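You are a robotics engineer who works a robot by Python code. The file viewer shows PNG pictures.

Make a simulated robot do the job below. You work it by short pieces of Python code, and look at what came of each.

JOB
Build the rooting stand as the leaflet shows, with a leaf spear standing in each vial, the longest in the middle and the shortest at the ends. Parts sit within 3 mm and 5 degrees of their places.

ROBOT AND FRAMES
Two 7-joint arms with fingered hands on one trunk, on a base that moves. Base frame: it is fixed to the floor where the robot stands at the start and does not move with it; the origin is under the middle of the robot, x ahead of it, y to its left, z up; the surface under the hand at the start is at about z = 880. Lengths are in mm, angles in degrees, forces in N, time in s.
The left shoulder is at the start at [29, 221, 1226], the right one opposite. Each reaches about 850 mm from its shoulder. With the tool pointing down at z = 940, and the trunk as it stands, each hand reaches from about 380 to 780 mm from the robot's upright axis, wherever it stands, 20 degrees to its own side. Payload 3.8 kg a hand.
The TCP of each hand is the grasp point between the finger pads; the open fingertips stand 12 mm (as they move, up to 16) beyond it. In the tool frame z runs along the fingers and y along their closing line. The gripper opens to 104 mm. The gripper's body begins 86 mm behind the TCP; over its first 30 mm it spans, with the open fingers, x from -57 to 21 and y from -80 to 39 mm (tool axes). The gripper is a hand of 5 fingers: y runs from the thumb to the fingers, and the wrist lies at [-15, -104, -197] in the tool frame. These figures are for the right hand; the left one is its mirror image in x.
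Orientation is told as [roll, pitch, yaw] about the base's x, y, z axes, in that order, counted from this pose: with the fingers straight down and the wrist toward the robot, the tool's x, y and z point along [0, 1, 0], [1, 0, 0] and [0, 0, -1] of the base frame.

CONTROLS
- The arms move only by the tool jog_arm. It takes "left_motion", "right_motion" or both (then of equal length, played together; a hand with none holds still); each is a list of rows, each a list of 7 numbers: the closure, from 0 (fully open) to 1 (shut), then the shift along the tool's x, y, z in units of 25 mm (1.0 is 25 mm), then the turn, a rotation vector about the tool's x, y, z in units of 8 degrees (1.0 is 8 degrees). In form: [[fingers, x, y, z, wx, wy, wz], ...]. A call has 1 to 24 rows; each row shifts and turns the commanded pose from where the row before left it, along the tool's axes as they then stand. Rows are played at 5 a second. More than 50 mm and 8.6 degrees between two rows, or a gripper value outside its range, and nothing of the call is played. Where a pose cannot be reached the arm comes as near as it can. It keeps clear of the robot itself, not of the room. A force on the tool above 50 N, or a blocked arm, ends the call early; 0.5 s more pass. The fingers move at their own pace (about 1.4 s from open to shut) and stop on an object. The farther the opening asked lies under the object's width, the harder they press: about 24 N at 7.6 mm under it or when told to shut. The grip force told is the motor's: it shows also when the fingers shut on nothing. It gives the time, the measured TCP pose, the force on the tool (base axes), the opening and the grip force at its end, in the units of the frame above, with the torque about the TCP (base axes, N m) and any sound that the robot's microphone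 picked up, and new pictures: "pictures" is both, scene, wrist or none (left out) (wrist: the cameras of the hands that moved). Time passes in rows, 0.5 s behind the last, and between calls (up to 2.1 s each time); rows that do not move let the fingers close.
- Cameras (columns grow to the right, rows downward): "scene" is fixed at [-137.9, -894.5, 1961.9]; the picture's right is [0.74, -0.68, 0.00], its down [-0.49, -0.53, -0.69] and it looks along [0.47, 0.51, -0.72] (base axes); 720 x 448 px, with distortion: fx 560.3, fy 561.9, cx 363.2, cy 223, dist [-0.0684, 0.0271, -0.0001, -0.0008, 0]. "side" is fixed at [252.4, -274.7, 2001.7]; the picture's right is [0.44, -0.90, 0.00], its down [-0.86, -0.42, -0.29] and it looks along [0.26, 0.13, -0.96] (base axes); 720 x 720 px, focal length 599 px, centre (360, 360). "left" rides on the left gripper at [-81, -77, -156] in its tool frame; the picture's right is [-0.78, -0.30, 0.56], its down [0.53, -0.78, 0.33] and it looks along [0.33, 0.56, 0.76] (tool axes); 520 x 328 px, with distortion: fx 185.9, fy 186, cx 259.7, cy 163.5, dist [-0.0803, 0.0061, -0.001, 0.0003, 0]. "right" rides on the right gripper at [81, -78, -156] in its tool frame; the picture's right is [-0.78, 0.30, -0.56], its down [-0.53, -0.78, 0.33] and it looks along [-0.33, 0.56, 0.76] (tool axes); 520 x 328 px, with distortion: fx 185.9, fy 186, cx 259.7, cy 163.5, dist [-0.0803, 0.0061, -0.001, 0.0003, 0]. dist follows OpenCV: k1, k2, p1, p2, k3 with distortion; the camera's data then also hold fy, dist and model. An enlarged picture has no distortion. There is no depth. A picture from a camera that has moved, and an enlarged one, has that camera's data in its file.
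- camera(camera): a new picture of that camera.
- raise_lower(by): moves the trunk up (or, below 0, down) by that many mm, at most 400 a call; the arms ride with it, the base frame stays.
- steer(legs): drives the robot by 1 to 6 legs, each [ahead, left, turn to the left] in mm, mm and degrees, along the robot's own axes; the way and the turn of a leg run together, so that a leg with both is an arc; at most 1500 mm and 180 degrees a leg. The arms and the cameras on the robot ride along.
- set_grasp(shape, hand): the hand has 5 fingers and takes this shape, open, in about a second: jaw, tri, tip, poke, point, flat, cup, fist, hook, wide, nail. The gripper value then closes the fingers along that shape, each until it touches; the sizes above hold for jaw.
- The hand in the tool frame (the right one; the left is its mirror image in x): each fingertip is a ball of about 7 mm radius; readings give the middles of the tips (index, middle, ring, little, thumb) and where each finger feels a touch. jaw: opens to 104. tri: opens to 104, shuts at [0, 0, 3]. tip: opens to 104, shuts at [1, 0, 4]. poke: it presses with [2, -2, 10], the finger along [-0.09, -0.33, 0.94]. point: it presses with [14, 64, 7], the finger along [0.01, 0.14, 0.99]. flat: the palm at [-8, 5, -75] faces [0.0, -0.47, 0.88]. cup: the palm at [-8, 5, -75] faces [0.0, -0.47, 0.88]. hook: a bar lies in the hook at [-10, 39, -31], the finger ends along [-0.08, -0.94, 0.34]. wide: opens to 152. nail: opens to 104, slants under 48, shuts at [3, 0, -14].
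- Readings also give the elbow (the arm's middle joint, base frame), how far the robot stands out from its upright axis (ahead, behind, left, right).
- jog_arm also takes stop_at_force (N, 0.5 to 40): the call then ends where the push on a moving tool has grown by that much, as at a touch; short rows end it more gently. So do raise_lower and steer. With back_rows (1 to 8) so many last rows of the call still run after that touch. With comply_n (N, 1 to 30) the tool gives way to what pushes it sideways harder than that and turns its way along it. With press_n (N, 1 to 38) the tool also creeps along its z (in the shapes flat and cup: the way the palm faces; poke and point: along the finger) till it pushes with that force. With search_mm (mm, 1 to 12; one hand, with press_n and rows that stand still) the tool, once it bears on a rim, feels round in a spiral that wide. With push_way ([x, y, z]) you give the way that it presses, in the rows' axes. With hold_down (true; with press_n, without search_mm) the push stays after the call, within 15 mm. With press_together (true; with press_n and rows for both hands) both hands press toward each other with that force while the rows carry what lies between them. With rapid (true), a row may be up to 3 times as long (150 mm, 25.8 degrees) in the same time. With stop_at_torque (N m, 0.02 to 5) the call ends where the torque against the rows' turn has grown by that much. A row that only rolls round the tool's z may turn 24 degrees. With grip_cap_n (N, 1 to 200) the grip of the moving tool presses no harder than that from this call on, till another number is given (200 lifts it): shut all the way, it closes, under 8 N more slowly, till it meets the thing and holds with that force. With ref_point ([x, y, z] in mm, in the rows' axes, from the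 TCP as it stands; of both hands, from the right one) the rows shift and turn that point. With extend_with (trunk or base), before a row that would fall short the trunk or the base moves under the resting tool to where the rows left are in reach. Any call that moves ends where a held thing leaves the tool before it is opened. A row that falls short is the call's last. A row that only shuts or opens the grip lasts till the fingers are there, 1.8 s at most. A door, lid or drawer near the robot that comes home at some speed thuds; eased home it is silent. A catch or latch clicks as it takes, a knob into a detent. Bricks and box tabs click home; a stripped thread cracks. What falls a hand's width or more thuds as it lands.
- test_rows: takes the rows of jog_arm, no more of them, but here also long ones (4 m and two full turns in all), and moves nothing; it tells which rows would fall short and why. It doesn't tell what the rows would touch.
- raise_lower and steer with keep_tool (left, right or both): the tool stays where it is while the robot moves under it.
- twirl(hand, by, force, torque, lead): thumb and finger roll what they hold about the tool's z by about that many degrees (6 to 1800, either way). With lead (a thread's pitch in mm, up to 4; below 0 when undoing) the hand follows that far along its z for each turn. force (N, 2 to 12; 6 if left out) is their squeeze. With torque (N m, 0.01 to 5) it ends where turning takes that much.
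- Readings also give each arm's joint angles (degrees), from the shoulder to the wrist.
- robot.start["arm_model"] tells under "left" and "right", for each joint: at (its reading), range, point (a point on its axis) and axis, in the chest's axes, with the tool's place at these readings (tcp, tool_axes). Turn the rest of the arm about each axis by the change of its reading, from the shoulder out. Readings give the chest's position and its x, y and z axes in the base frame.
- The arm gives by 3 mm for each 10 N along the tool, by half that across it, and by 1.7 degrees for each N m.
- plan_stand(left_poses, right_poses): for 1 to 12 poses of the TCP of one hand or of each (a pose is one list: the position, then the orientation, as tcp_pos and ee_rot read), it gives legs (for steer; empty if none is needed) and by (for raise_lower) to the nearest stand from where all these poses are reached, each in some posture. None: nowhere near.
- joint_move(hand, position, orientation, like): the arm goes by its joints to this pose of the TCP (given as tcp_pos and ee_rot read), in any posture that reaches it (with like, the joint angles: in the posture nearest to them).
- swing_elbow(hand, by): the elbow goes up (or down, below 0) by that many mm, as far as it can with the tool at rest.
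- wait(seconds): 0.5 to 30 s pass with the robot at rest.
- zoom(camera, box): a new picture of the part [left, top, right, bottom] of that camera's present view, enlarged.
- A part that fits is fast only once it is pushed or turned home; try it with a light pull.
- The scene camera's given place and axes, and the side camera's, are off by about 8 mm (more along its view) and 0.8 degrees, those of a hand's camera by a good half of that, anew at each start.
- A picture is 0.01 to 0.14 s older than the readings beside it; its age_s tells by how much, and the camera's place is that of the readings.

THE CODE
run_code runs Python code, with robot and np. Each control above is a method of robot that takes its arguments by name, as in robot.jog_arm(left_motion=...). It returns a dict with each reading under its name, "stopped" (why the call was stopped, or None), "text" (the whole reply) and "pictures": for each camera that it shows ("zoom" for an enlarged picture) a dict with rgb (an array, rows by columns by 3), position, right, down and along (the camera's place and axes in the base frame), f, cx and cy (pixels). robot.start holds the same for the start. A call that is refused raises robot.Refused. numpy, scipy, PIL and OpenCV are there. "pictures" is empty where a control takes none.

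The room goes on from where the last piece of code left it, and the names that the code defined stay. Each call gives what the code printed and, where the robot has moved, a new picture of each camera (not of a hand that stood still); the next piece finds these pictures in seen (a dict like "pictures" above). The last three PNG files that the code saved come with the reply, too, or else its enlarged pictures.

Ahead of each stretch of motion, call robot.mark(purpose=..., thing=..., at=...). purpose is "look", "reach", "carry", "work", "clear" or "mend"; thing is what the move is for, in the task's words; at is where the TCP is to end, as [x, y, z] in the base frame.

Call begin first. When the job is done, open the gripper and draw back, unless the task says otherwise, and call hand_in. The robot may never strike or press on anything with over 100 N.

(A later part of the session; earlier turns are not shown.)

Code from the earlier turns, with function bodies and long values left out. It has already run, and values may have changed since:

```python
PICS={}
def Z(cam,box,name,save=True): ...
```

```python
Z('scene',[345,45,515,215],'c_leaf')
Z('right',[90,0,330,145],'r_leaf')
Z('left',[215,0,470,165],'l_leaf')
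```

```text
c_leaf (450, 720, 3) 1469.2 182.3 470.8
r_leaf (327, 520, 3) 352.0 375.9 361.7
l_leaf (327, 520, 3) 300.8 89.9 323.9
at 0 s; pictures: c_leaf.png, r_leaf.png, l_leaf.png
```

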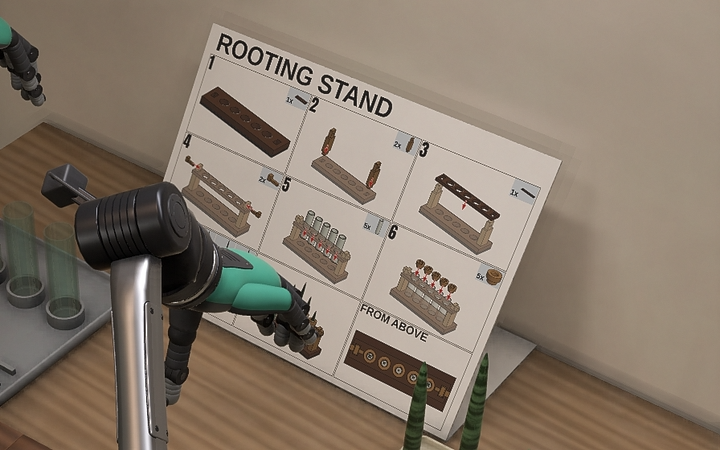

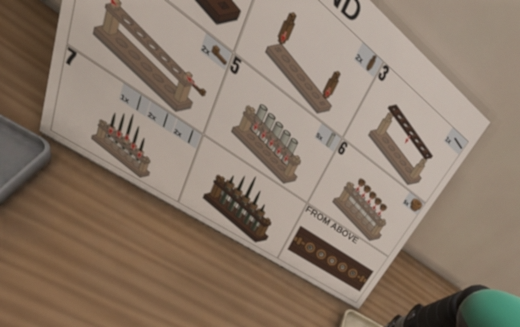

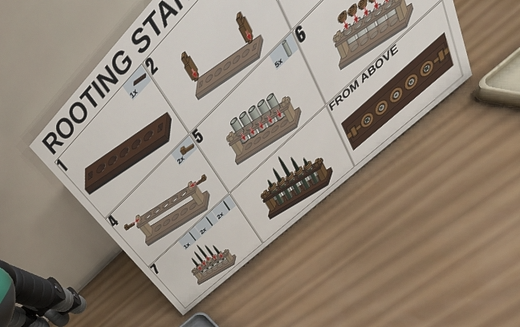

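```python
lib = r'''
import numpy as np, cv2
from scipy.spatial.transform import Rotation as Rot
from scipy.optimize import least_squares
from PIL import Image, ImageDraw
R0=np.array([[0,1,0],[1,0,0],[0,0,-1.]]).T
def rpy2R(rpy): return Rot.from_euler('xyz',rpy,degrees=True).as_matrix()@R0
def R2rpy(R): return Rot.from_matrix(R@R0.T).as_euler('xyz',degrees=True)
def camRC(p,corr):
    R=np.array([p['right'],p['down'],p['along']],float).T
    U,_,V=np.linalg.svd(R); R=U@V
    c=corr.get(p['cam'],np.zeros(6))
    C=np.array(p['position'],float)+R@c[:3]
    R=R@Rot.from_rotvec(np.radians(c[3:6])).as_matrix()
    return R,C
def proj(p,X,corr):
    R,C=camRC(p,corr)
    q=(np.atleast_2d(X)-C)@R
    x=q[:,0]/q[:,2]; y=q[:,1]/q[:,2]
    if 'dist' in p and p['dist'] is not None:
        k1,k2,p1,p2,k3=p['dist']; r2=x*x+y*y; s=1+k1*r2+k2*r2*r2+k3*r2**3
        x,y=x*s+2*p1*x*y+p2*(r2+2*x*x), y*s+p1*(r2+2*y*y)+2*p2*x*y
    return np.stack([p['f']*x+p['cx'],p.get('fy',p['f'])*y+p['cy']],1)
def ray(p,uv,corr):
    R,C=camRC(p,corr)
    x=(uv[0]-p['cx'])/p['f']; y=(uv[1]-p['cy'])/p.get('fy',p['f'])
    if 'dist' in p and p['dist'] is not None:
        x,y=cv2.undistortPoints(np.array([[[x,y]]],float),np.eye(3),np.array(p['dist']))[0,0]
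    d=R@np.array([x,y,1.]); return C,d/np.linalg.norm(d)
def onz(p,uv,z,corr):
    C,d=ray(p,uv,corr); return C+d*(z-C[2])/d[2]
def tri(obs,corr):
    A=np.zeros((3,3)); b=np.zeros(3)
    for p,uv in obs:
        C,d=ray(p,uv,corr); M=np.eye(3)-np.outer(d,d); A+=M; b+=M@C
    return np.linalg.solve(A,b)
'''
open('lib.py','w').write(lib); exec(lib)
np.set_printoptions(precision=2,suppress=True,linewidth=160)
for n,cam in [('leaf','side')]:
    pass
Z('side',[280,90,540,310],'leaf',save=False); Z('side',[230,330,430,530],'base',save=False)
OBS={
'leaf':dict(LTL=(47,80),LTR=(705,256),LBR=(558,643),LBL=(14,484)),
'c_leaf':dict(LTL=(213,23),LTR=(562,160),LBR=(446,440)),
'r_leaf':dict(LTR=(491,122),LBR=(360,308),LBL=(39,131)),
'l_leaf':dict(LTL=(29,146),LBL=(184,316),LBR=(472,75)),
's_mid':dict(BFL=(402,219),BNL=(304,517),BSFL=(527,252),BSNL=(433,551),LS_FL=(409,331),LS_FR=(460,344),LS_NR=(430,436),LS_NL=(379,424),
  RFR=(333,148),RNR=(273,306),RSFR=(231,116),RSNR=(169,274),RR_FL=(251,161),RR_FR=(301,176),RR_NR=(267,266),RR_NL=(215,250)),
'c_mid':dict(BNL=(305,297),BSFL=(526,205),BSNL=(378,338),LS_FL=(428,224),LS_FR=(456,238),LS_NR=(409,279),LS_NL=(382,264),
  RFR=(432,129),RNR=(347,197),RSFR=(377,97),RSNR=(293,164),RR_FL=(378,122),RR_FR=(405,138),RR_NR=(356,176),RR_NL=(329,159)),
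'r_baseL':dict(BFL=(163,31),BSFL=(268,59),BSNL=(118,249),LS_FL=(144,100),LS_FR=(190,110),LS_NR=(141,169),LS_NL=(90,160)),
'r_baseR':dict(BSFR=(327,90),BFR=(384,104),BNR=(345,259),BSNR=(279,251),RS_FL=(330,145),RS_FR=(353,149),RS_NR=(339,198),RS_NL=(316,195)),
'c_baseR':dict(BSFR=(391,137),BFR=(476,181),BNR=(335,338),RS_FL=(368,201),RS_FR=(401,219),RS_NR=(358,267),RS_NL=(325,249)),
'base':dict(BSNR=(560,469)),
'l_mid':dict(BSFL=(311,97),BNL=(443,288),LS_FL=(330,163),LS_FR=(353,151),LS_NR=(413,199),LS_NL=(388,211),BFL=(259,127)),
'l_rail':dict(RNR=(414,189),RSFR=(263,113),RSNR=(352,218),RR_FL=(297,123),RR_FR=(324,109),RR_NR=(380,168),RR_NL=(350,183)),
's_posts':dict(P1FR=(295,164),P1NR=(232,295),P1NL=(169,277),P2FR=(500,225),P2NR=(441,361),P2NL=(377,343),
   RL_FL=(93,455),RL_FR=(144,471),RL_NR=(105,557),RL_NL=(54,541),RFL=(95,418),RNL=(23,570),RSFL=(189,448),RSNL=(120,599)),
'c_posts':dict(P1FR=(309,120),P1NR=(239,167),P1NL=(207,151),P2FR=(411,175),P2NR=(340,224),P2NL=(307,205),
   RL_FL=(111,288),RL_FR=(136,302),RL_NR=(90,335),RL_NL=(65,320),RNL=(37,327)),
's_spA':dict(T1=(317,63),T2=(562,70),T3=(672,227),C1=(138,658),C2=(401,491)),
's_spB':dict(T4=(388,195),T5=(652,212),C4=(311,544)),
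'c_sp':dict(T1=(273,24),T2=(353,12),T3=(409,139),T4=(485,177),T5=(578,172),C1=(167,330),C2=(305,309),C4=(460,404)),
}
CORR={}
def BA(OBS,extra=None,groups=(),verbose=True,sig={}):
    global CORR,PTS
    names={}
    for pn,d in OBS.items():
        for k,uv in d.items(): names.setdefault(k,[]).append((PICS[pn],uv))
    use=[k for k in names if len(names[k])>=2]
    X0=np.array([tri(names[k],CORR) for k in use]); idx={k:i for i,k in enumerate(use)}
    cams=['scene','side','left','right']
    S={'scene':[4,4,8,.5,.5,.5],'side':[4,4,8,.5,.5,.5],'left':[2.3,2.3,4.5,.28,.28,.28],'right':[2.3,2.3,4.5,.28,.28,.28]}
    def res(x,rep=False):
        corr={c:x[6*i:6*i+6] for i,c in enumerate(cams)}; X=x[24:].reshape(-1,3); r=[]
        for pn,d in OBS.items():
            ks=[k for k in d if k in idx]
            if not ks: continue
            e=proj(PICS[pn],X[[idx[k] for k in ks]],corr)-np.array([d[k] for k in ks])
            if rep: print(pn,'rms %.2f'%np.sqrt((e**2).mean()),[(k,ee.round(1).tolist()) for k,ee in zip(ks,e) if np.abs(ee).max()>1.6])
            r.append(e.ravel()/sig.get(pn,0.8))
        for c in cams: r.append(corr[c]/np.array(S[c]))
        for g in groups:
            z=X[[idx[k] for k in g if k in idx],2]; r.append((z-z.mean())/0.15)
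        if extra: r.append(np.ravel(extra(corr,{k:X[i] for k,i in idx.items()})))
        return np.concatenate(r)
    x0=np.concatenate([np.concatenate([CORR.get(c,np.zeros(6)) for c in cams]),X0.ravel()])
    s=least_squares(res,x0,loss='soft_l1',f_scale=2.0,x_scale='jac')
    CORR={c:s.x[6*i:6*i+6] for i,c in enumerate(cams)}
    PTS={k:s.x[24:].reshape(-1,3)[i] for k,i in idx.items()}
    if verbose:
        res(s.x,True); print(CORR)
        cov=np.linalg.inv(s.jac.T@s.jac); i=24+3*idx['LS_FL']; print('sd LS_FL',np.sqrt(np.diag(cov)[i:i+3]))
    return s
GB=[k for k in ['BFL','BNL','BSFL','BSNL','LS_FL','LS_FR','LS_NR','LS_NL','BSFR','BFR','BNR','BSNR','RS_FL','RS_FR','RS_NR','RS_NL']]
GR=['RFR','RNR','RSFR','RSNR','RR_FL','RR_FR','RR_NR','RR_NL','RL_FL','RL_FR','RL_NR','RL_NL','RNL']
GROUPS=[GB,GR,['C1','C2','C4'],['P1FR','P1NR','P1NL','P2FR','P2NR','P2NL'],['LTL','LTR'],['LBL','LBR']]
s=BA(OBS,groups=GROUPS)
for k,v in PTS.items(): print(k,v)
```

```text
leaf (720, 720, 3) 1657.7 221.5 803.1
base (720, 720, 3) 2155.0 468.0 108.0
leaf rms 0.42 []
c_leaf rms 0.46 []
r_leaf rms 0.67 []
l_leaf rms 0.31 []
s_mid rms 0.49 [('RNR', [-1.6, 0.3])]
c_mid rms 0.44 []
r_baseL rms 0.50 []
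r_baseR rms 0.40 []
c_baseR rms 0.26 []
base rms 0.59 []
l_mid rms 0.40 []
l_rail rms 0.55 []
s_posts rms 0.41 []
c_posts rms 0.83 [('P2NL', [-0.5, 1.7])]
s_spA rms 0.11 []
s_spB rms 0.15 []
c_sp rms 0.33 []
{'scene': array([ 0.06,  4.56,  9.1 ,  0.14, -0.1 ,  0.13]), 'side': array([ 4.37, -3.91,  3.49, -0.13, -0.1 , -0.54]), 'left': array([-2.18,  0.32,  3.44,  0.06, -0.12,  0.23]), 'right': array([ 0.69,  2.03, -8.08, -0.11,  0.01, -0.03])}
sd LS_FL [2.46 2.08 4.33]
LTL [ 859.13  148.4  1147.82]
LTR [ 926.21 -263.14 1147.81]
LBR [ 779.62 -286.77  888.27]
LBL [712.26 125.55 888.27]
BFL [447.5   36.43 907.86]
BNL [350.55  16.07 907.93]
BSFL [455.49  -3.93 907.94]
BSNL [359.26 -24.62 907.92]
LS_FL [416.59  16.42 907.87]
LS_FR [419.94   0.4  907.96]
LS_NR [390.16  -5.78 907.92]
LS_NL [386.74  10.05 907.89]
RFR [459.2   70.66 899.32]
RNR [405.08  61.6  899.27]
RSFR [453.54 105.04 899.35]
RSNR [399.47  95.84 899.27]
RR_FL [443.81  91.7  899.29]
RR_FR [446.56  74.88 899.3 ]
RR_NR [415.8   69.6  899.29]
RR_NL [412.98  86.84 899.31]
BSFR [ 503.76 -233.57  907.9 ]
BFR [ 512.83 -274.43  907.91]
BNR [ 416.06 -294.91  907.9 ]
BSNR [ 407.67 -254.59  907.91]
RS_FL [ 473.12 -252.57  907.93]
RS_FR [ 476.63 -268.32  907.9 ]
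RS_NR [ 446.7  -274.68  907.89]
RS_NL [ 443.16 -259.31  907.94]
P1FR [499.21 318.22 975.15]
P1NR [453.33 310.97 975.11]
P1NL [449.44 331.73 975.11]
P2FR [510.6  249.93 975.11]
P2NR [463.95 241.72 975.11]
P2NL [460.14 262.67 975.17]
RL_FL [399.32 363.76 899.27]
RL_FR [402.28 345.83 899.29]
RL_NR [371.94 340.24 899.27]
RL_NL [368.99 358.13 899.28]
RNL [356.11 361.65 899.31]
T1 [ 659.85 -331.24 1096.84]
T2 [ 668.06 -385.21 1137.97]
T3 [ 677.13 -439.49 1057.58]
C1 [ 537.87 -369.2   912.43]
C2 [ 622.96 -420.97  912.41]
T4 [ 686.05 -493.57 1057.12]
T5 [ 694.65 -547.59 1097.46]
C4 [ 635.49 -545.05  912.43]
at 0 s; pictures: 035_zoom.png, 036_zoom.png
```

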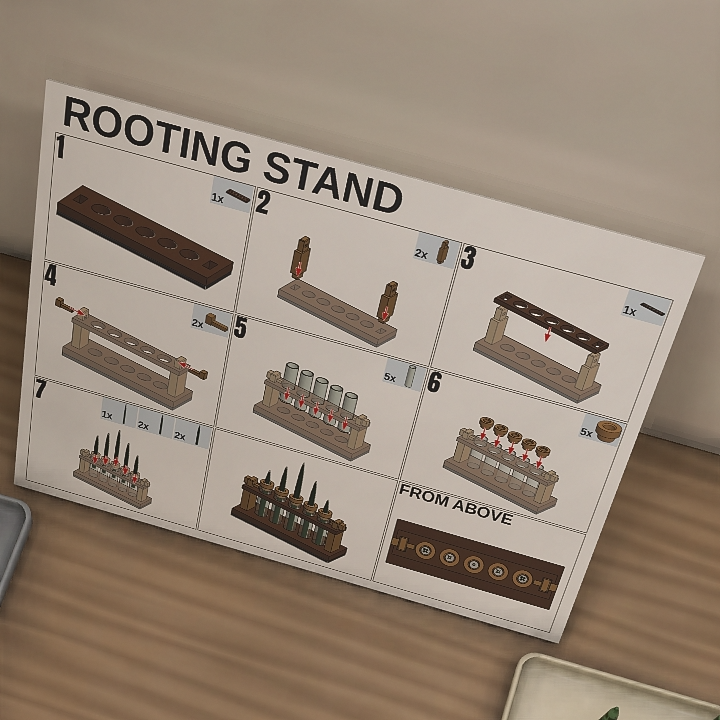

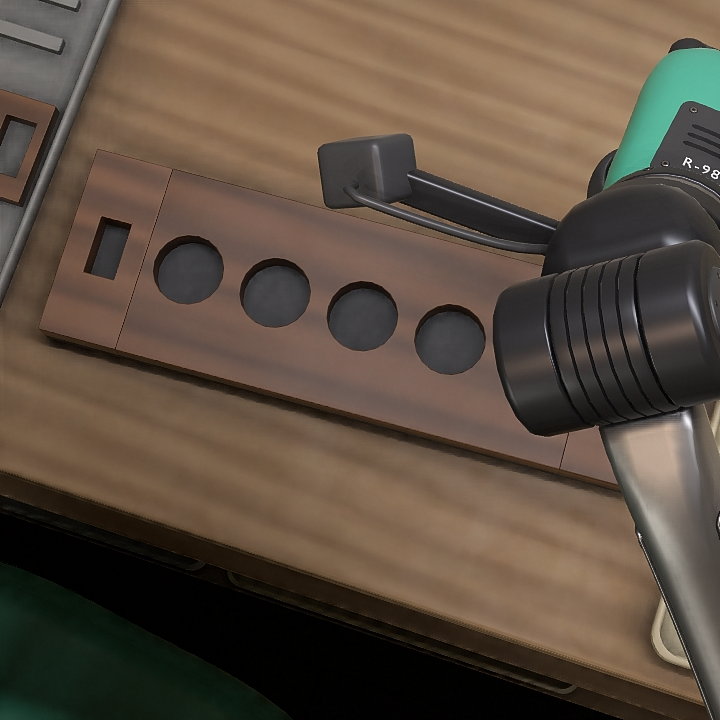

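```python
def tile(names,out,cols=2):
    ims=[Image.fromarray(PICS[n]['rgb']) if isinstance(n,str) else n for n in names]
    w=max(i.width for i in ims); h=max(i.height for i in ims)
    rows=(len(ims)+cols-1)//cols
    T=Image.new('RGB',(w*cols,h*rows))
    for k,i in enumerate(ims): T.paste(i,((k%cols)*w,(k//cols)*h))
    T.save(out+'.png')
def sub(name,box,scale,new,gain=1.0,save=True):
    "software crop of a stored undistorted picture, as a new picture"
    p=dict(PICS[name]); l,t,r,b=box
    im=Image.fromarray(p['rgb']).resize((int((r-l)*scale),int((b-t)*scale)),Image.BICUBIC,box=box)
    p['rgb']=np.clip(np.array(im)*gain,0,255).astype(np.uint8); p['f']*=scale
    if 'fy' in p: p['fy']*=scale
    p['cx']=(p['cx']-l)*scale; p['cy']=(p['cy']-t)*scale
    PICS[new]=p
    if save: Image.fromarray(p['rgb']).save(new+'.png')
    return p
sub('s_pinA',(260,250,460,410),4,'s_pinA4',1.5)
sub('c_pinA',(240,200,400,310),5,'c_pinA4',1.5)
sub('c_posts',(190,40,450,380),3,'c_posts3',1.6)
```

```text
at 0 s; pictures: s_pinA4.png, c_pinA4.png, c_posts3.png
```

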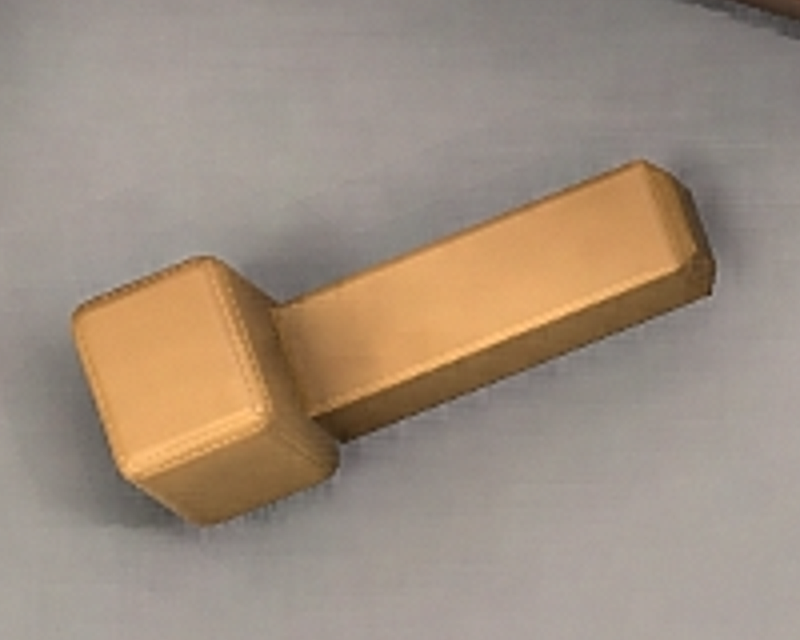

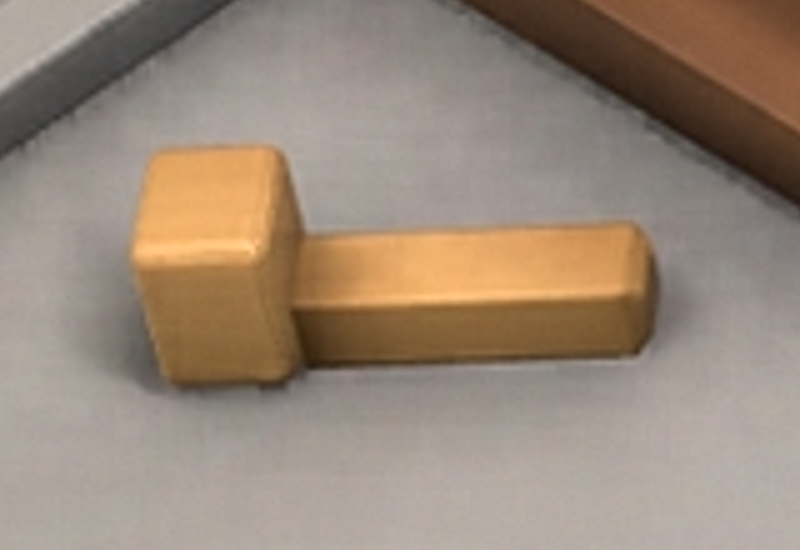

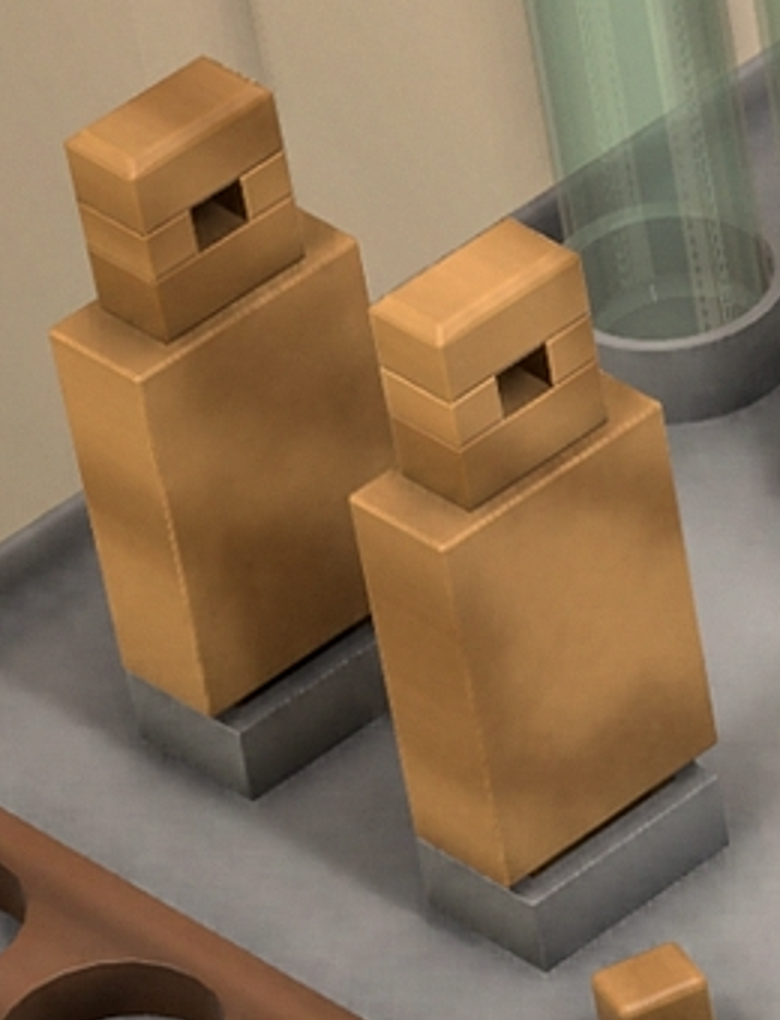

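```python
def T2(*o): 
    X=tri([(PICS[n],uv) for n,uv in o],CORR)
    e=[np.abs(proj(PICS[n],X,CORR)[0]-uv).max() for n,uv in o]
    return np.append(X,max(e))
def vz(n,uv,xy):
    C,d=ray(PICS[n],uv,CORR); t=np.dot(np.array(xy[:2])-C[:2],d[:2])/np.dot(d[:2],d[:2]); return C+t*d
def OZ(n,uv,z): return onz(PICS[n],uv,z,CORR)
print('pin A')
print('shank top tip near',T2(('s_pinA4',(680,268)),('c_pinA4',(627,294))))
print('shank top tip far',T2(('s_pinA4',(642,161)),('c_pinA4',(630,222))))
print('shank top root near',T2(('s_pinA4',(311,418)),('c_pinA4',(292,308))))
print('shank bot tip near',T2(('s_pinA4',(712,293)),('c_pinA4',(636,355))))
print('shank bot root near',T2(('s_pinA4',(340,442)),('c_pinA4',(302,367))))
print('head top near back',T2(('s_pinA4',(123,478)),('c_pinA4',(131,267))))
print('head top near front',T2(('s_pinA4',(272,418)),('c_pinA4',(263,260))))
print('head top far back',T2(('s_pinA4',(67,310)),('c_pinA4',(153,147))))
print('head top far front',T2(('s_pinA4',(212,251)),('c_pinA4',(281,143))))
print('post2')
nr=PTS['P2NR']
print('body bottom',vz('c_posts3',(511,887),nr))
ten=OZ('c_posts3',(470,511),975.1); print('tenon NR',ten,'FR',OZ('c_posts3',(607,421),975.1),'NL',OZ('c_posts3',(398,469),975.1))
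for uv in [(461,448),(453,402),(443,346),(440,330)]: print(uv,vz('c_posts3',uv,ten))
h=vz('c_posts3',(461,448),ten)[2]
print('hole',OZ('c_posts3',(503,420),h),OZ('c_posts3',(552,387),h))
print('holder',T2(('c_posts',(370,343)),('s_posts',(527,448))), )
hh=T2(('c_posts',(370,343)),('s_posts',(527,448))); print(vz('c_posts3',(546,969),hh))
print('base bottom',vz('c_baseR',(335,364),PTS['BNR']),vz('c_baseR',(335,377),PTS['BNR']))
print('rail bottom',vz('c_mid',(350,211),PTS['RNR']),vz('c_pinA',(596,360),PTS['RSNR']))
def circ(n,pts,z):
    P=np.array([OZ(n,uv,z)[:2] for uv in pts]); A=np.c_[2*P,np.ones(len(P))]; s=np.linalg.lstsq(A,(P**2).sum(1),rcond=None)[0]
    return np.array([s[0],s[1],z,2*np.sqrt(s[2]+s[0]**2+s[1]**2)])
print('base hole',circ('s_mid',[(496,420),(555,362),(613,420),(553,477)],907.9))
print('rail hole',circ('s_mid',[(74,174),(133,118),(188,172),(129,228)],899.3))
v5=T2(('s_vials',(491,249)),('c_vials',(468,212))); print('vial5 top',v5,circ('s_vials',[(435,249),(491,200),(546,250),(491,301)],v5[2]))
v4=T2(('s_vials',(309,193)),('c_vials',(389,171))); print('vial4 top',v4)
h5=T2(('s_vials',(543,390)),('c_vials',(479,352))); print('holder5',h5,circ('s_vials',[(479,390),(607,390),(543,448)],h5[2]))
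h4=T2(('s_vials',(376,340)),('c_vials',(402,316))); print('holder4',h4)
print('cork',circ('s_spA',[(340,491),(401,432),(462,491),(401,550)],912.4),circ('s_spA',[(371,492),(400,463),(429,492),(400,521)],910.4))
print('cork flange bottom',vz('c_sp',(168,364),PTS['C1'][:2]+np.array([-12.9,-15])*1.0*0.98))
```

```text
pin A
shank top tip near [355.79 218.43 895.82   0.95]
shank top tip far [361.56 225.99 896.26   3.76]
shank top root near [331.92 238.01 895.68   0.89]
shank bot tip near [355.64 218.68 888.01   2.49]
shank bot root near [331.71 238.5  887.99   2.27]
head top near back [320.62 245.04 903.14   0.44]
head top near front [330.   237.09 903.54   0.92]
head top far back [330.   255.5  905.42   0.8 ]
head top far front [339.24 248.11 905.18   1.38]
post2
body bottom [464.17 241.61 906.79]
tenon NR [472.55 247.58 975.1 ] FR [501.67 251.94 975.1 ] NL [470.29 264.16 975.1 ]
(461, 448) [472.92 247.38 987.38]
(453, 402) [473.   247.34 996.3 ]
(443, 346) [ 473.06  247.3  1007.07]
(440, 330) [ 473.06  247.31 1010.13]
hole [481.82 248.83 987.38] [492.33 250.6  987.38]
holder [464.95 235.61 905.43   1.08]
[464.56 235.82 892.88]
base bottom [ 415.95 -294.81  891.1 ] [ 415.95 -294.81  882.68]
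rail bottom [404.97  61.66 890.24] [398.85  96.17 889.18]
base hole [412.46 -37.77 907.9   36.42]
rail hole [422.84 123.88 899.3   36.53]
vial5 top [ 616.42  125.7  1005.73    0.47] [ 615.82  125.72 1005.73   33.98]
vial4 top [ 607.04  184.58 1006.74    0.19]
holder5 [615.7  125.02 905.42   1.03] [615.67 125.38 905.42  42.48]
holder4 [607.1  185.98 900.82   0.99]
cork [ 623.05 -420.87  912.4    37.82] [ 623.22 -421.01  910.4    18.32]
cork flange bottom [ 525.06 -383.67  899.6 ]
at 0 s; pictures: none, as the robot has not moved
```

```python
AM=robot.start['arm_model']
ST=dict(robot.start)
def rod(a,t):
    K=np.array([[0,-a[2],a[1]],[a[2],0,-a[0]],[-a[1],a[0],0]]); return np.eye(3)+np.sin(t)*K+(1-np.cos(t))*K@K
def FK(h,q,chest=None,full=False):
    m=AM[h]; R=np.eye(3); t=np.zeros(3); pts=[]; axs=[]
    for a,p,q0,qi in zip(m['axis'],m['point'],m['at'],q):
        a=np.array(a)/np.linalg.norm(a); p=np.array(p)
        pts.append(R@p+t); axs.append(R@a)
        Ri=rod(a,np.radians(qi-q0)); t=R@(p-Ri@p)+t; R=R@Ri
    P=R@np.array(m['tcp'])+t; Rt=R@np.array(m['tool_axes']).T
    cp,cR=chest if chest is not None else CH()
    if full: return cp+cR@P,cR@Rt,np.array([cp+cR@p for p in pts]),np.array([cR@a for a in axs])
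    return cp+cR@P,cR@Rt
def CH(dz=0,dx=0,dy=0):
    return np.array(ST['chest position'])+[dx,dy,dz],np.array(ST['chest axes']).T
def IK(h,P,R,q0,chest=None,it=80):
    rg=np.array(AM[h]['range']); q=np.array(q0,float); mid=rg.mean(1); half=(rg[:,1]-rg[:,0])/2
    for k in range(it):
        p,r,pts,axs=FK(h,q,chest,True)
        e=np.r_[(P-p)/300,Rot.from_matrix(R@r.T).as_rotvec()]
        J=np.r_[np.cross(axs,p-pts).T/300,axs.T]
        Jp=J.T@np.linalg.inv(J@J.T+1e-3*np.eye(6))
        g=-((q-mid)/half)**5*0.3*(k<it-12)
        dq=Jp@e+(np.eye(7)-Jp@J)@g
        dq*=min(1,0.3/np.abs(dq).max())
        q=np.clip(q+np.degrees(dq),rg[:,0],rg[:,1])
    p,r,pts,axs=FK(h,q,chest,True)
    return q,np.linalg.norm(P-p),np.degrees(np.linalg.norm(Rot.from_matrix(R@r.T).as_rotvec())),np.minimum(q-rg[:,0],rg[:,1]-q).min(),pts[3]
def Rz(a): return Rot.from_euler('z',a,degrees=True).as_matrix()
def Rtool(yaw,lean=0,tilt=0):
    "yaw about base z; lean about the closing axis (tool y); tilt about tool x"
    return Rz(yaw)@R0@Rot.from_euler('y',lean,degrees=True).as_matrix()@Rot.from_euler('x',tilt,degrees=True).as_matrix()
def track(h,poses,chest=None,q=None,show=True):
    q=np.array(ST[h+'_joint angles'] if q is None else q); P0,Ra=FK(h,q,chest)
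    for nm,P,R in poses:
        rv=Rot.from_matrix(R@Ra.T).as_rotvec()
        for s in np.linspace(0,1,7)[1:]:
            q,e,er,mg,el=IK(h,P0+(np.array(P)-P0)*s,Rot.from_rotvec(rv*s).as_matrix()@Ra,q,chest,it=25 if s<1 else 80)
        P0,Ra=np.array(P,float),R
        if show: print(h,nm,q.round(0),'err %.1f %.1f margin %.0f'%(e,er,mg),'elbow',el.round(0))
    return q
print(FK('left',ST['left_joint angles'])[0],ST['left_tcp_pos'])
for dz in (0,120):
    print('dz',dz); c=CH(dz)
    track('left',[('P2',(485,256,965),Rtool(-80.5)),('slotR',(460,-264,1000),Rtool(-78)),('P1',(474,321,965),Rtool(-80.5)),('slotL',(403,5,965),Rtool(-78)),
      ('rail',(408,216,900),Rtool(9.4)),('railput',(432,-129,990),Rtool(12)),('pinB',(455,200,900),Rtool(-10)),('pinL',(398,30,1000),Rtool(12)),
      ('pinA',(330,246,900),Rtool(-129)),('pinR',(468,-305,1000),Rtool(12))],c)
    track('right',[('pinA',(330,246,900),Rtool(51)),('mid',(400,0,1050),Rtool(120)),('pinR',(468,-305,1000),Rtool(192))],c)
    track('right',[('pinB',(455,200,900),Rtool(-10)),('mid',(400,0,1050),Rtool(-90)),('pinR',(468,-305,1000),Rtool(192))],c)
    track('right',[('mid',(400,0,1050),Rtool(90)),('pinB',(455,200,900),Rtool(170))],c)
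```

```text
[ 571.55  167.35 1146.23] [571.9, 168.3, 1145.7]
dz 0
left P2 [ 56.  60. -50.  90. 104. -76. -60.] err 0.0 0.0 margin 39 elbow [ 170.  463. 1140.]
left slotR [ 83. -11. -80.  59.  81. -58. -11.] err 0.0 0.0 margin 12 elbow [ 305.  135. 1177.]
left P1 [ 52.  66. -46.  87. 108. -79. -69.] err 0.0 0.0 margin 36 elbow [ 146.  478. 1149.]
left slotL [ 63.  42. -67. 114.  78. -64. -13.] err 0.0 0.0 margin 30 elbow [ 237.  395. 1116.]
left rail [ 42.  69. -62. 133.  27. -75.  76.] err 0.0 0.0 margin 11 elbow [ 118.  484. 1134.]
left railput [  99.   -1. -101.   94.   60.  -90.  110.] err 0.0 0.0 margin 22 elbow [ 320.  187. 1250.]
left pinB [ 52.  67. -68. 123.  39. -59.  53.] err 0.0 0.0 margin 21 elbow [ 140.  479. 1142.]
left pinL [ 102.   31. -103.  127.   56.  -91.  110.] err 0.0 0.0 margin 17 elbow [ 292.  347. 1259.]
left pinA [ 54.  71. -66. 108. 111. -84. -97.] err 0.0 0.0 margin 31 elbow [ 131.  487. 1157.]
left pinR [ 88. -23. -89.  46.  47. -91.  92.] err 134.5 11.1 margin 0 elbow [ 285.   79. 1202.]
right pinA [  89.   -7. -108.   93. -131.   54. -112.] err 0.0 0.0 margin 16 elbow [ 313. -157. 1196.]
right mid [  65.   18.  -48.   91.  -87.  100. -172.] err 41.5 61.6 margin 0 elbow [ 287. -291. 1106.]
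right pinR [  71.   18.  -45.   22.  -67.  114. -167.] err 170.9 172.6 margin 1 elbow [ 298. -292. 1134.]
right pinB [  89.  -18. -109.   68. -125.   79.  -75.] err 0.0 0.0 margin 5 elbow [ 297. -107. 1195.]
right mid [ 124.   -1. -117.   89.  -65.  103.  -13.] err 0.0 0.0 margin 12 elbow [ 287. -188. 1363.]
right pinR [ 107.   39. -118.   70.  -64.  112.   15.] err 0.0 0.0 margin 3 elbow [ 268. -386. 1270.]
right mid [  71.   36.  -60.  109.  -89.   76. -172.] err 21.0 31.2 margin 0 elbow [ 266. -372. 1142.]
right pinB [  74.  -15.  -68.   19.  -86.  103. -170.] err 119.5 142.0 margin 2 elbow [ 291. -118. 1143.]
dz 120
left P2 [ 42.  52. -45.  81.  96. -70. -70.] err 0.0 0.0 margin 45 elbow [ 165.  439. 1205.]
left slotR [ 69. -14. -80.  49.  73. -51. -20.] err 0.0 0.0 margin 9 elbow [ 280.  119. 1234.]
left P1 [ 38.  56. -39.  77.  99. -74. -79.] err 0.0 0.0 margin 41 elbow [ 147.  453. 1211.]
left slotL [ 44.  37. -62. 105.  66. -59. -24.] err 0.0 0.0 margin 39 elbow [ 199.  374. 1164.]
left rail [ 11.  53. -44. 118.   8. -65.  67.] err 0.0 0.0 margin 26 elbow [  74.  442. 1159.]
left railput [ 50.  -2. -75.  87.   7. -99.  85.] err 0.0 0.0 margin 16 elbow [ 245.  181. 1152.]
left pinB [ 31.  57. -60. 109.  23. -49.  52.] err 0.0 0.0 margin 35 elbow [ 126.  450. 1192.]
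left pinL [  45.   29.  -72.  120.   11. -100.   84.] err 0.0 0.0 margin 15 elbow [ 213.  339. 1151.]
left pinA [  40.   60.  -63.   95.  101.  -78. -107.] err 0.0 0.0 margin 37 elbow [ 137.  462. 1219.]
left pinR [ 68. -23. -87.  43.  25. -87.  92.] err 147.9 11.3 margin 0 elbow [ 261.   79. 1235.]
right pinA [  71.   -9. -113.   79. -146.   47. -114.] err 0.0 0.0 margin 14 elbow [ 286. -147. 1226.]
right mid [  60.   22.  -61.   87.  -89.   86. -172.] err 48.9 72.7 margin 0 elbow [ 271. -307. 1204.]
right pinR [  90.   36. -111.   63.  -74.  104.   13.] err 0.0 0.0 margin 11 elbow [ 279. -373. 1318.]
right pinB [  71.  -23. -113.   50. -138.   70.  -76.] err 0.0 0.0 margin 0 elbow [ 262.  -83. 1234.]
right mid [ 105.   -2. -118.   86.  -80.   99.   -7.] err 0.0 0.0 margin 16 elbow [ 316. -183. 1392.]
right pinR [  90.   36. -111.   63.  -74.  104.   13.] err 0.0 0.0 margin 11 elbow [ 279. -373. 1318.]
right mid [  72.   39.  -80.  106.  -90.   57. -172.] err 25.8 38.3 margin 0 elbow [ 256. -385. 1259.]
right pinB [  65.  -15.  -75.   19.  -91.   92. -170.] err 144.3 146.5 margin 2 elbow [ 272. -119. 1219.]
at 0 s; pictures: none, as the robot has not moved
```

```python
Z('side',[120,420,440,720],'s_floor')
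Z('scene',[100,270,460,448],'c_floor')
Z('side',[500,460,620,580],'s_c5')
COR={1:PTS['C1'],2:PTS['C2'],4:PTS['C4']}
COR[3]=circ('s_spA',[(590,196),(537,139),(528,253)],912.4)
print('C3',COR[3],OZ('s_spA',(530,196),912.4))
u=np.array([np.cos(np.radians(9.1)),np.sin(np.radians(9.1)),0]); v=np.array([-u[1],u[0],0])
for c in (2,3,4):
    print(c,[(k,round(np.dot(PTS[k]-COR[c][:3],u)),round(np.dot(PTS[k]-COR[c][:3],v))) for k in ['T1','T2','T3','T4','T5']])
print('table edge',OZ('start_side',(56,403),884),OZ('start_side',(716,607),884))
```

```text
s_floor (720, 720, 3) 1346.9 540.0 -90.0
c_floor (450, 720, 3) 1098.6 527.4 -10.0
s_c5 (720, 720, 3) 3591.7 -840.0 -600.0
C3 [ 731.02 -420.16  912.4    38.76] [ 730.9  -420.51  912.4 ]
2 [('T1', 51, 83), ('T2', 50, 28), ('T3', 51, -27), ('T4', 51, -82), ('T5', 51, -136)]
3 [('T1', -56, 99), ('T2', -57, 44), ('T3', -56, -11), ('T4', -56, -65), ('T5', -56, -120)]
4 [('T1', 58, 207), ('T2', 57, 153), ('T3', 58, 98), ('T4', 58, 43), ('T5', 58, -12)]
table edge [223.79 353.84 884.  ] [ 442.67 -875.82  884.  ]
at 0 s; pictures: s_floor.png, c_floor.png, s_c5.png
```

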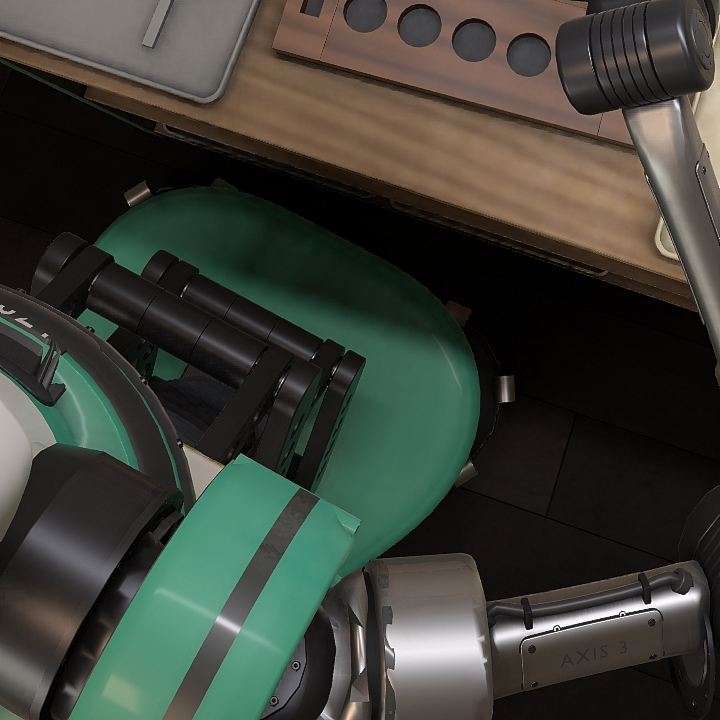

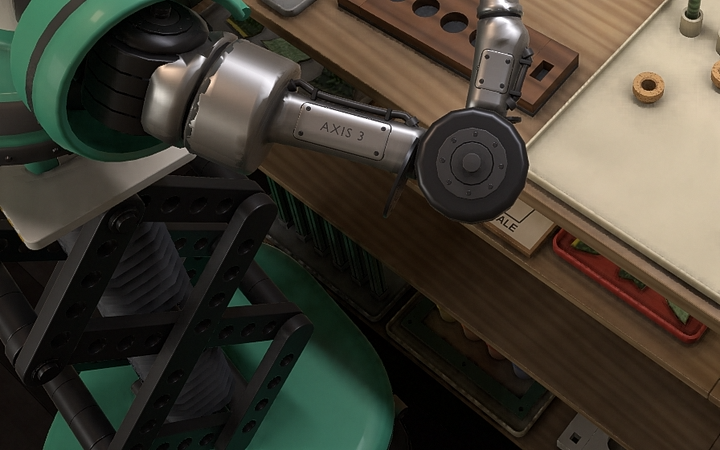

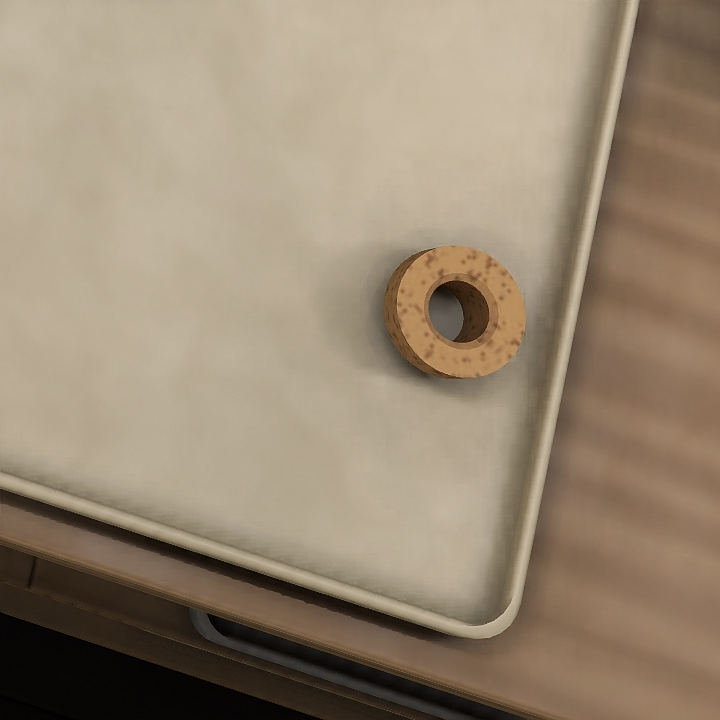

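```python
COR[5]=OZ('s_c5',(461,311),912.4); print(COR[5])
def pose(P,R): return [float(x) for x in list(P)+list(R2rpy(R))]
for yaw in (10,60,80,99):
    r=robot.plan_stand(right_poses=[pose((731,-420,909),Rtool(yaw))]); print(yaw,r['text'])
for x in (700,780,820,860,900,950):
    r=robot.plan_stand(right_poses=[pose((x,-240,940),Rtool(0))]); print(x,r['text'])
r=robot.plan_stand(left_poses=[pose((468,-305,1000),Rtool(12)),pose((330,246,900),Rtool(-129)),pose((580,365,1000),Rtool(9))]); print(r['text'])
for uv in [(165,190),(215,185),(300,218),(400,270),(450,310),(478,370),(478,420),(440,500),(380,555)]:
    print(uv,OZ('s_floor',uv,250),)
print('wheel',OZ('s_floor',(515,390),100),OZ('s_floor',(465,305),100),OZ('s_floor',(225,182),100),OZ('s_floor',(130,190),100))
print('base corner',T2(('s_floor',(478,400)),('c_floor',(395,410))))
```

```text
[ 478.12 -595.21  912.4 ]
10 legs: [[75.0, -150.0, 0.0], [0.0, 0.0, 15.0]]
by: 0.0
60 legs: [[75.0, -225.0, 0.0], [0.0, 0.0, 15.0]]
by: -200.0
80 legs: [[75.0, -300.0, 0.0], [0.0, 0.0, 15.0]]
by: -200.0
99 legs: [[75.0, -375.0, 0.0], [0.0, 0.0, 30.0]]
by: -200.0
700 legs: [[0.0, 0.0, 15.0]]
by: -100.0
780 legs: [[75.0, -150.0, 0.0], [0.0, 0.0, 15.0]]
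by: -100.0
820 legs: [[75.0, -150.0, 0.0], [0.0, 0.0, 15.0]]
by: -200.0
860 legs: [[75.0, -150.0, 0.0], [0.0, 0.0, 15.0]]
by: -200.0
900 legs: [[75.0, -150.0, 0.0], [0.0, 0.0, 15.0]]
by: -200.0
950 legs: None
by: None
legs: [[0.0, -150.0, 0.0], [0.0, 0.0, -15.0]]
by: 0.0
(165, 190) [185.04 220.7  250.  ]
(215, 185) [219.32 167.03 250.  ]
(300, 218) [232.67  49.62 250.  ]
(400, 270) [234.06 -94.14 250.  ]
(450, 310) [ 219.94 -172.73  250.  ]
(478, 370) [ 173.06 -236.67  250.  ]
(478, 420) [ 122.01 -263.43  250.  ]
(440, 500) [  21.86 -264.54  250.  ]
(380, 555) [ -63.3  -229.49  250.  ]
wheel [ 165.67 -288.83  100.  ] [ 231.54 -178.89  100.  ] [225.75 194.79 100.  ] [156.79 306.58 100.  ]
base corner [ 160.   -260.79  376.4     8.7 ]
at 0 s; pictures: scene, side
```

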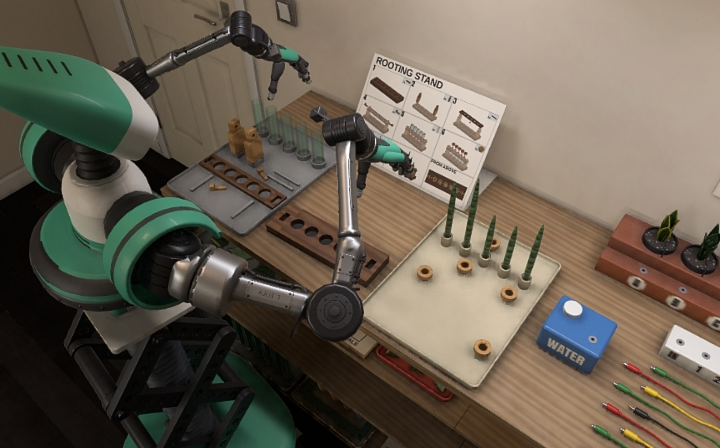

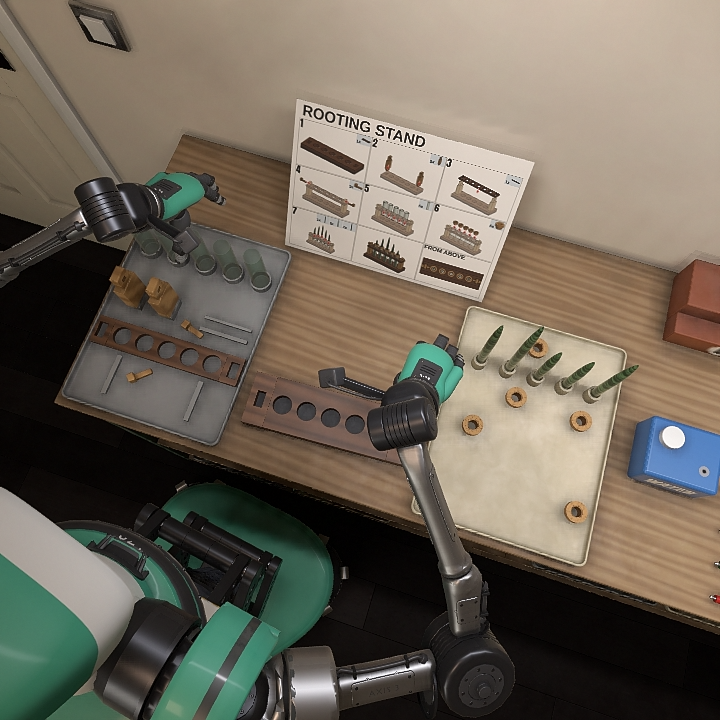

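```python
def CHB(bx,by,hd,dz=0):
    cp=np.array(robot.start['chest position']); cR=np.array(robot.start['chest axes']).T
    return np.array([bx,by,dz])+Rz(hd)@cp, Rz(hd)@cR
poses=[('P2',(485,256,965),Rtool(-80.5)),('slotR',(460,-264,990),Rtool(-78)),('P1',(474,321,965),Rtool(-80.5)),('slotL',(403,5,965),Rtool(-78)),
      ('rail',(408,216,900),Rtool(9.4)),('railput',(432,-129,990),Rtool(12)),('pinB',(455,200,900),Rtool(-10)),('pinL',(398,30,1000),Rtool(12)),
      ('pinA',(330,246,900),Rtool(-129)),('pinR',(468,-305,1000),Rtool(12)),('v1',(580,365,1000),Rtool(0)),('h5',(450,-220,1100),Rtool(0)),('h1',(412,-38,1100),Rtool(0)),('h1d',(412,-38,1000),Rtool(0))]
for b in [(0,-200,0,0),(0,-200,0,80),(-40,-200,0,0),(0,-160,-10,40)]:
    print(b); track('left',poses,CHB(*b))
```

```text
(0, -200, 0, 0)
left P2 [ 62.  64. -51.  58. 110. -92. -90.] err 0.0 0.0 margin 23 elbow [ 165.  273. 1164.]
left slotR [ 72.  26. -70.  95.  80. -65. -15.] err 0.0 0.0 margin 49 elbow [ 288.  121. 1133.]
left P1 [  70.   61.  -56.   39.  108.  -99. -103.] err 0.0 0.0 margin 16 elbow [ 186.  263. 1175.]
left slotL [ 41.  70. -42. 115.  99. -67. -45.] err 0.0 0.0 margin 29 elbow [ 119.  288. 1145.]
left rail [ 26. 100. -51. 121.  46. -35.  62.] err 0.0 0.0 margin 23 elbow [  35.  312. 1262.]
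left railput [ 93.  40. -96. 125.  49. -90.  99.] err 0.0 0.0 margin 19 elbow [ 271.  187. 1220.]
left pinB [ 45.  90. -63. 109.  71. -34.  18.] err 0.0 0.0 margin 35 elbow [  57.  312. 1215.]
left pinL [ 62.  77. -64. 141.  46. -82.  76.] err 0.0 0.0 margin 3 elbow [ 113.  299. 1189.]
left pinA [  52.   81.  -64.   85.  115.  -97. -128.] err 0.0 0.0 margin 18 elbow [  91.  305. 1189.]
left pinR [ 99.   4. -99.  93.  58. -89. 103.] err 0.0 0.0 margin 26 elbow [ 322.   11. 1247.]
left v1 [ 67.  66. -53.  57.  84. -59. -16.] err 0.0 0.0 margin 55 elbow [ 163.  277. 1180.]
left h5 [112.  26. -95. 112.  69. -84.  89.] err 0.0 0.0 margin 31 elbow [ 292.  120. 1310.]
left h1 [101.  66. -83. 136.  67. -85.  70.] err 0.0 0.0 margin 8 elbow [ 174.  274. 1250.]
left h1d [ 76.  66. -78. 137.  47. -80.  73.] err 0.0 0.0 margin 7 elbow [ 169.  276. 1189.]
(0, -200, 0, 80)
left P2 [ 52.  57. -43.  51. 105. -88. -97.] err 0.0 0.0 margin 27 elbow [ 174.  255. 1207.]
left slotR [ 61.  24. -68.  92.  72. -62. -20.] err 0.0 0.0 margin 47 elbow [ 268.  113. 1163.]
left P1 [  63.   52.  -45.   26.   99.  -96. -113.] err 0.0 0.0 margin 19 elbow [ 210.  236. 1223.]
left slotL [ 28.  64. -38. 110.  92. -63. -51.] err 0.0 0.0 margin 34 elbow [ 111.  274. 1183.]
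left rail [  8.  90. -42. 112.  31. -32.  69.] err 0.0 0.0 margin 32 elbow [  52.  312. 1287.]
left railput [ 64.  39. -83. 121.  28. -93.  91.] err 0.0 0.0 margin 22 elbow [ 244.  183. 1190.]
left pinB [ 34.  82. -61. 101.  62. -26.  21.] err 0.0 0.0 margin 43 elbow [  76.  306. 1256.]
left pinL [ 39.  73. -57. 137.  30. -77.  77.] err 0.0 0.0 margin 7 elbow [ 106.  292. 1227.]
left pinA [  39.   73.  -57.   76.  109.  -92. -133.] err 0.0 0.0 margin 23 elbow [ 106.  292. 1227.]
left pinR [ 78.   4. -92.  89.  37. -92.  98.] err 0.0 0.0 margin 23 elbow [ 310.   12. 1224.]
left v1 [ 56.  61. -47.  52.  83. -51. -20.] err 0.0 0.0 margin 50 elbow [ 168.  266. 1226.]
left h5 [ 98.  26. -96. 114.  55. -85.  91.] err 0.0 0.0 margin 30 elbow [ 304.  121. 1325.]
left h1 [ 82.  66. -80. 137.  51. -81.  73.] err 0.0 0.0 margin 7 elbow [ 171.  276. 1282.]
left h1d [ 55.  63. -72. 133.  31. -76.  72.] err 0.0 0.0 margin 11 elbow [ 156.  269. 1215.]
(-40, -200, 0, 0)
left P2 [ 72.  53. -55.  40. 106. -95. -96.] err 0.0 0.0 margin 20 elbow [ 177.  238. 1170.]
left slotR [ 73.  21. -69.  85.  82. -66. -22.] err 0.0 0.0 margin 44 elbow [ 256.  101. 1137.]
left P1 [  75.   48.  -38.   23.   85. -104. -108.] err 13.8 0.8 margin 11 elbow [ 194.  225. 1180.]
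left slotL [ 49.  63. -47. 106.  99. -70. -47.] err 0.0 0.0 margin 38 elbow [ 110.  271. 1134.]
left rail [ 26.  91. -45. 114.  51. -41.  52.] err 0.0 0.0 margin 30 elbow [  14.  313. 1221.]
left railput [ 90.  39. -93. 117.  48. -88.  93.] err 0.0 0.0 margin 27 elbow [ 235.  179. 1210.]
left pinB [ 48.  82. -61. 101.  72. -38.  13.] err 0.0 0.0 margin 43 elbow [  47.  306. 1188.]
left pinL [ 68.  72. -69. 133.  47. -81.  73.] err 0.0 0.0 margin 11 elbow [  99.  289. 1185.]
left pinA [  63.   73.  -72.   75.  113. -100. -129.] err 0.0 0.0 margin 15 elbow [  89.  292. 1177.]
left pinR [ 95.   3. -96.  84.  55. -87.  96.] err 0.0 0.0 margin 26 elbow [ 282.    6. 1229.]
left v1 [ 75.  53. -51.  38.  78. -61. -24.] err 0.0 0.0 margin 36 elbow [ 178.  241. 1181.]
left h5 [108.  24. -94. 104.  67. -83.  82.] err 0.0 0.0 margin 32 elbow [ 259.  113. 1295.]
left h1 [100.  62. -83. 127.  66. -83.  67.] err 0.0 0.0 margin 17 elbow [ 152.  263. 1248.]
left h1d [ 77.  62. -78. 129.  48. -78.  69.] err 0.0 0.0 margin 15 elbow [ 147.  264. 1186.]
(0, -160, -10, 40)
left P2 [ 23.  81. -27.  75. 121. -77. -89.] err 0.0 0.0 margin 38 elbow [ 160.  326. 1220.]
left slotR [ 63.  31. -66.  99.  70. -63.  -8.] err 0.0 0.0 margin 45 elbow [ 318.  139. 1143.]
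left P1 [ 17.  75. -11.  62. 113. -89. -96.] err 0.0 0.0 margin 26 elbow [ 161.  321. 1195.]
left slotL [  3.  73. -12. 123.  92. -59. -40.] err 0.0 0.0 margin 21 elbow [ 143.  321. 1175.]
left rail [-24.  20.  33. 127.  28. -72.   7.] err 0.0 0.0 margin 17 elbow [ -16.  184. 1018.]
left railput [   9.   -5.  -25.  127.  -29. -105.   32.] err 0.0 0.0 margin 10 elbow [114.   7. 980.]
left pinB [-20.  35.  28. 116.  45. -66.  -6.] err 0.0 0.0 margin 28 elbow [  30.  239. 1043.]
left pinL [ 22.  80. -35. 144.  35. -85.  85.] err 17.4 2.5 margin 0 elbow [ 160.  325. 1210.]
left pinA [ -7. 101. -28.  95. -47.  74.  45.] err 0.0 0.0 margin 41 elbow [ 149.  332. 1301.]
left pinR [-66. 147.  68. 104.  64. -84. 121.] err 209.6 25.2 margin 0 elbow [ 334.  143. 1346.]
left v1 [  9.  76.  -0.  75.  79. -54.  -6.] err 0.0 0.0 margin 61 elbow [ 151.  325. 1199.]
left h5 [-62. 147.  72. 116.  69. -80. 101.] err 35.5 5.5 margin 0 elbow [ 327.  144. 1366.]
left h1 [-23. 122.  33. 143.  69. -65.  92.] err 0.0 0.0 margin 1 elbow [ 205.  271. 1404.]
left h1d [-42. 127.  29. 142.  45. -61. 108.] err 0.0 0.0 margin 2 elbow [ 255.  248. 1377.]
at 0 s; pictures: none, as the robot has not moved
```

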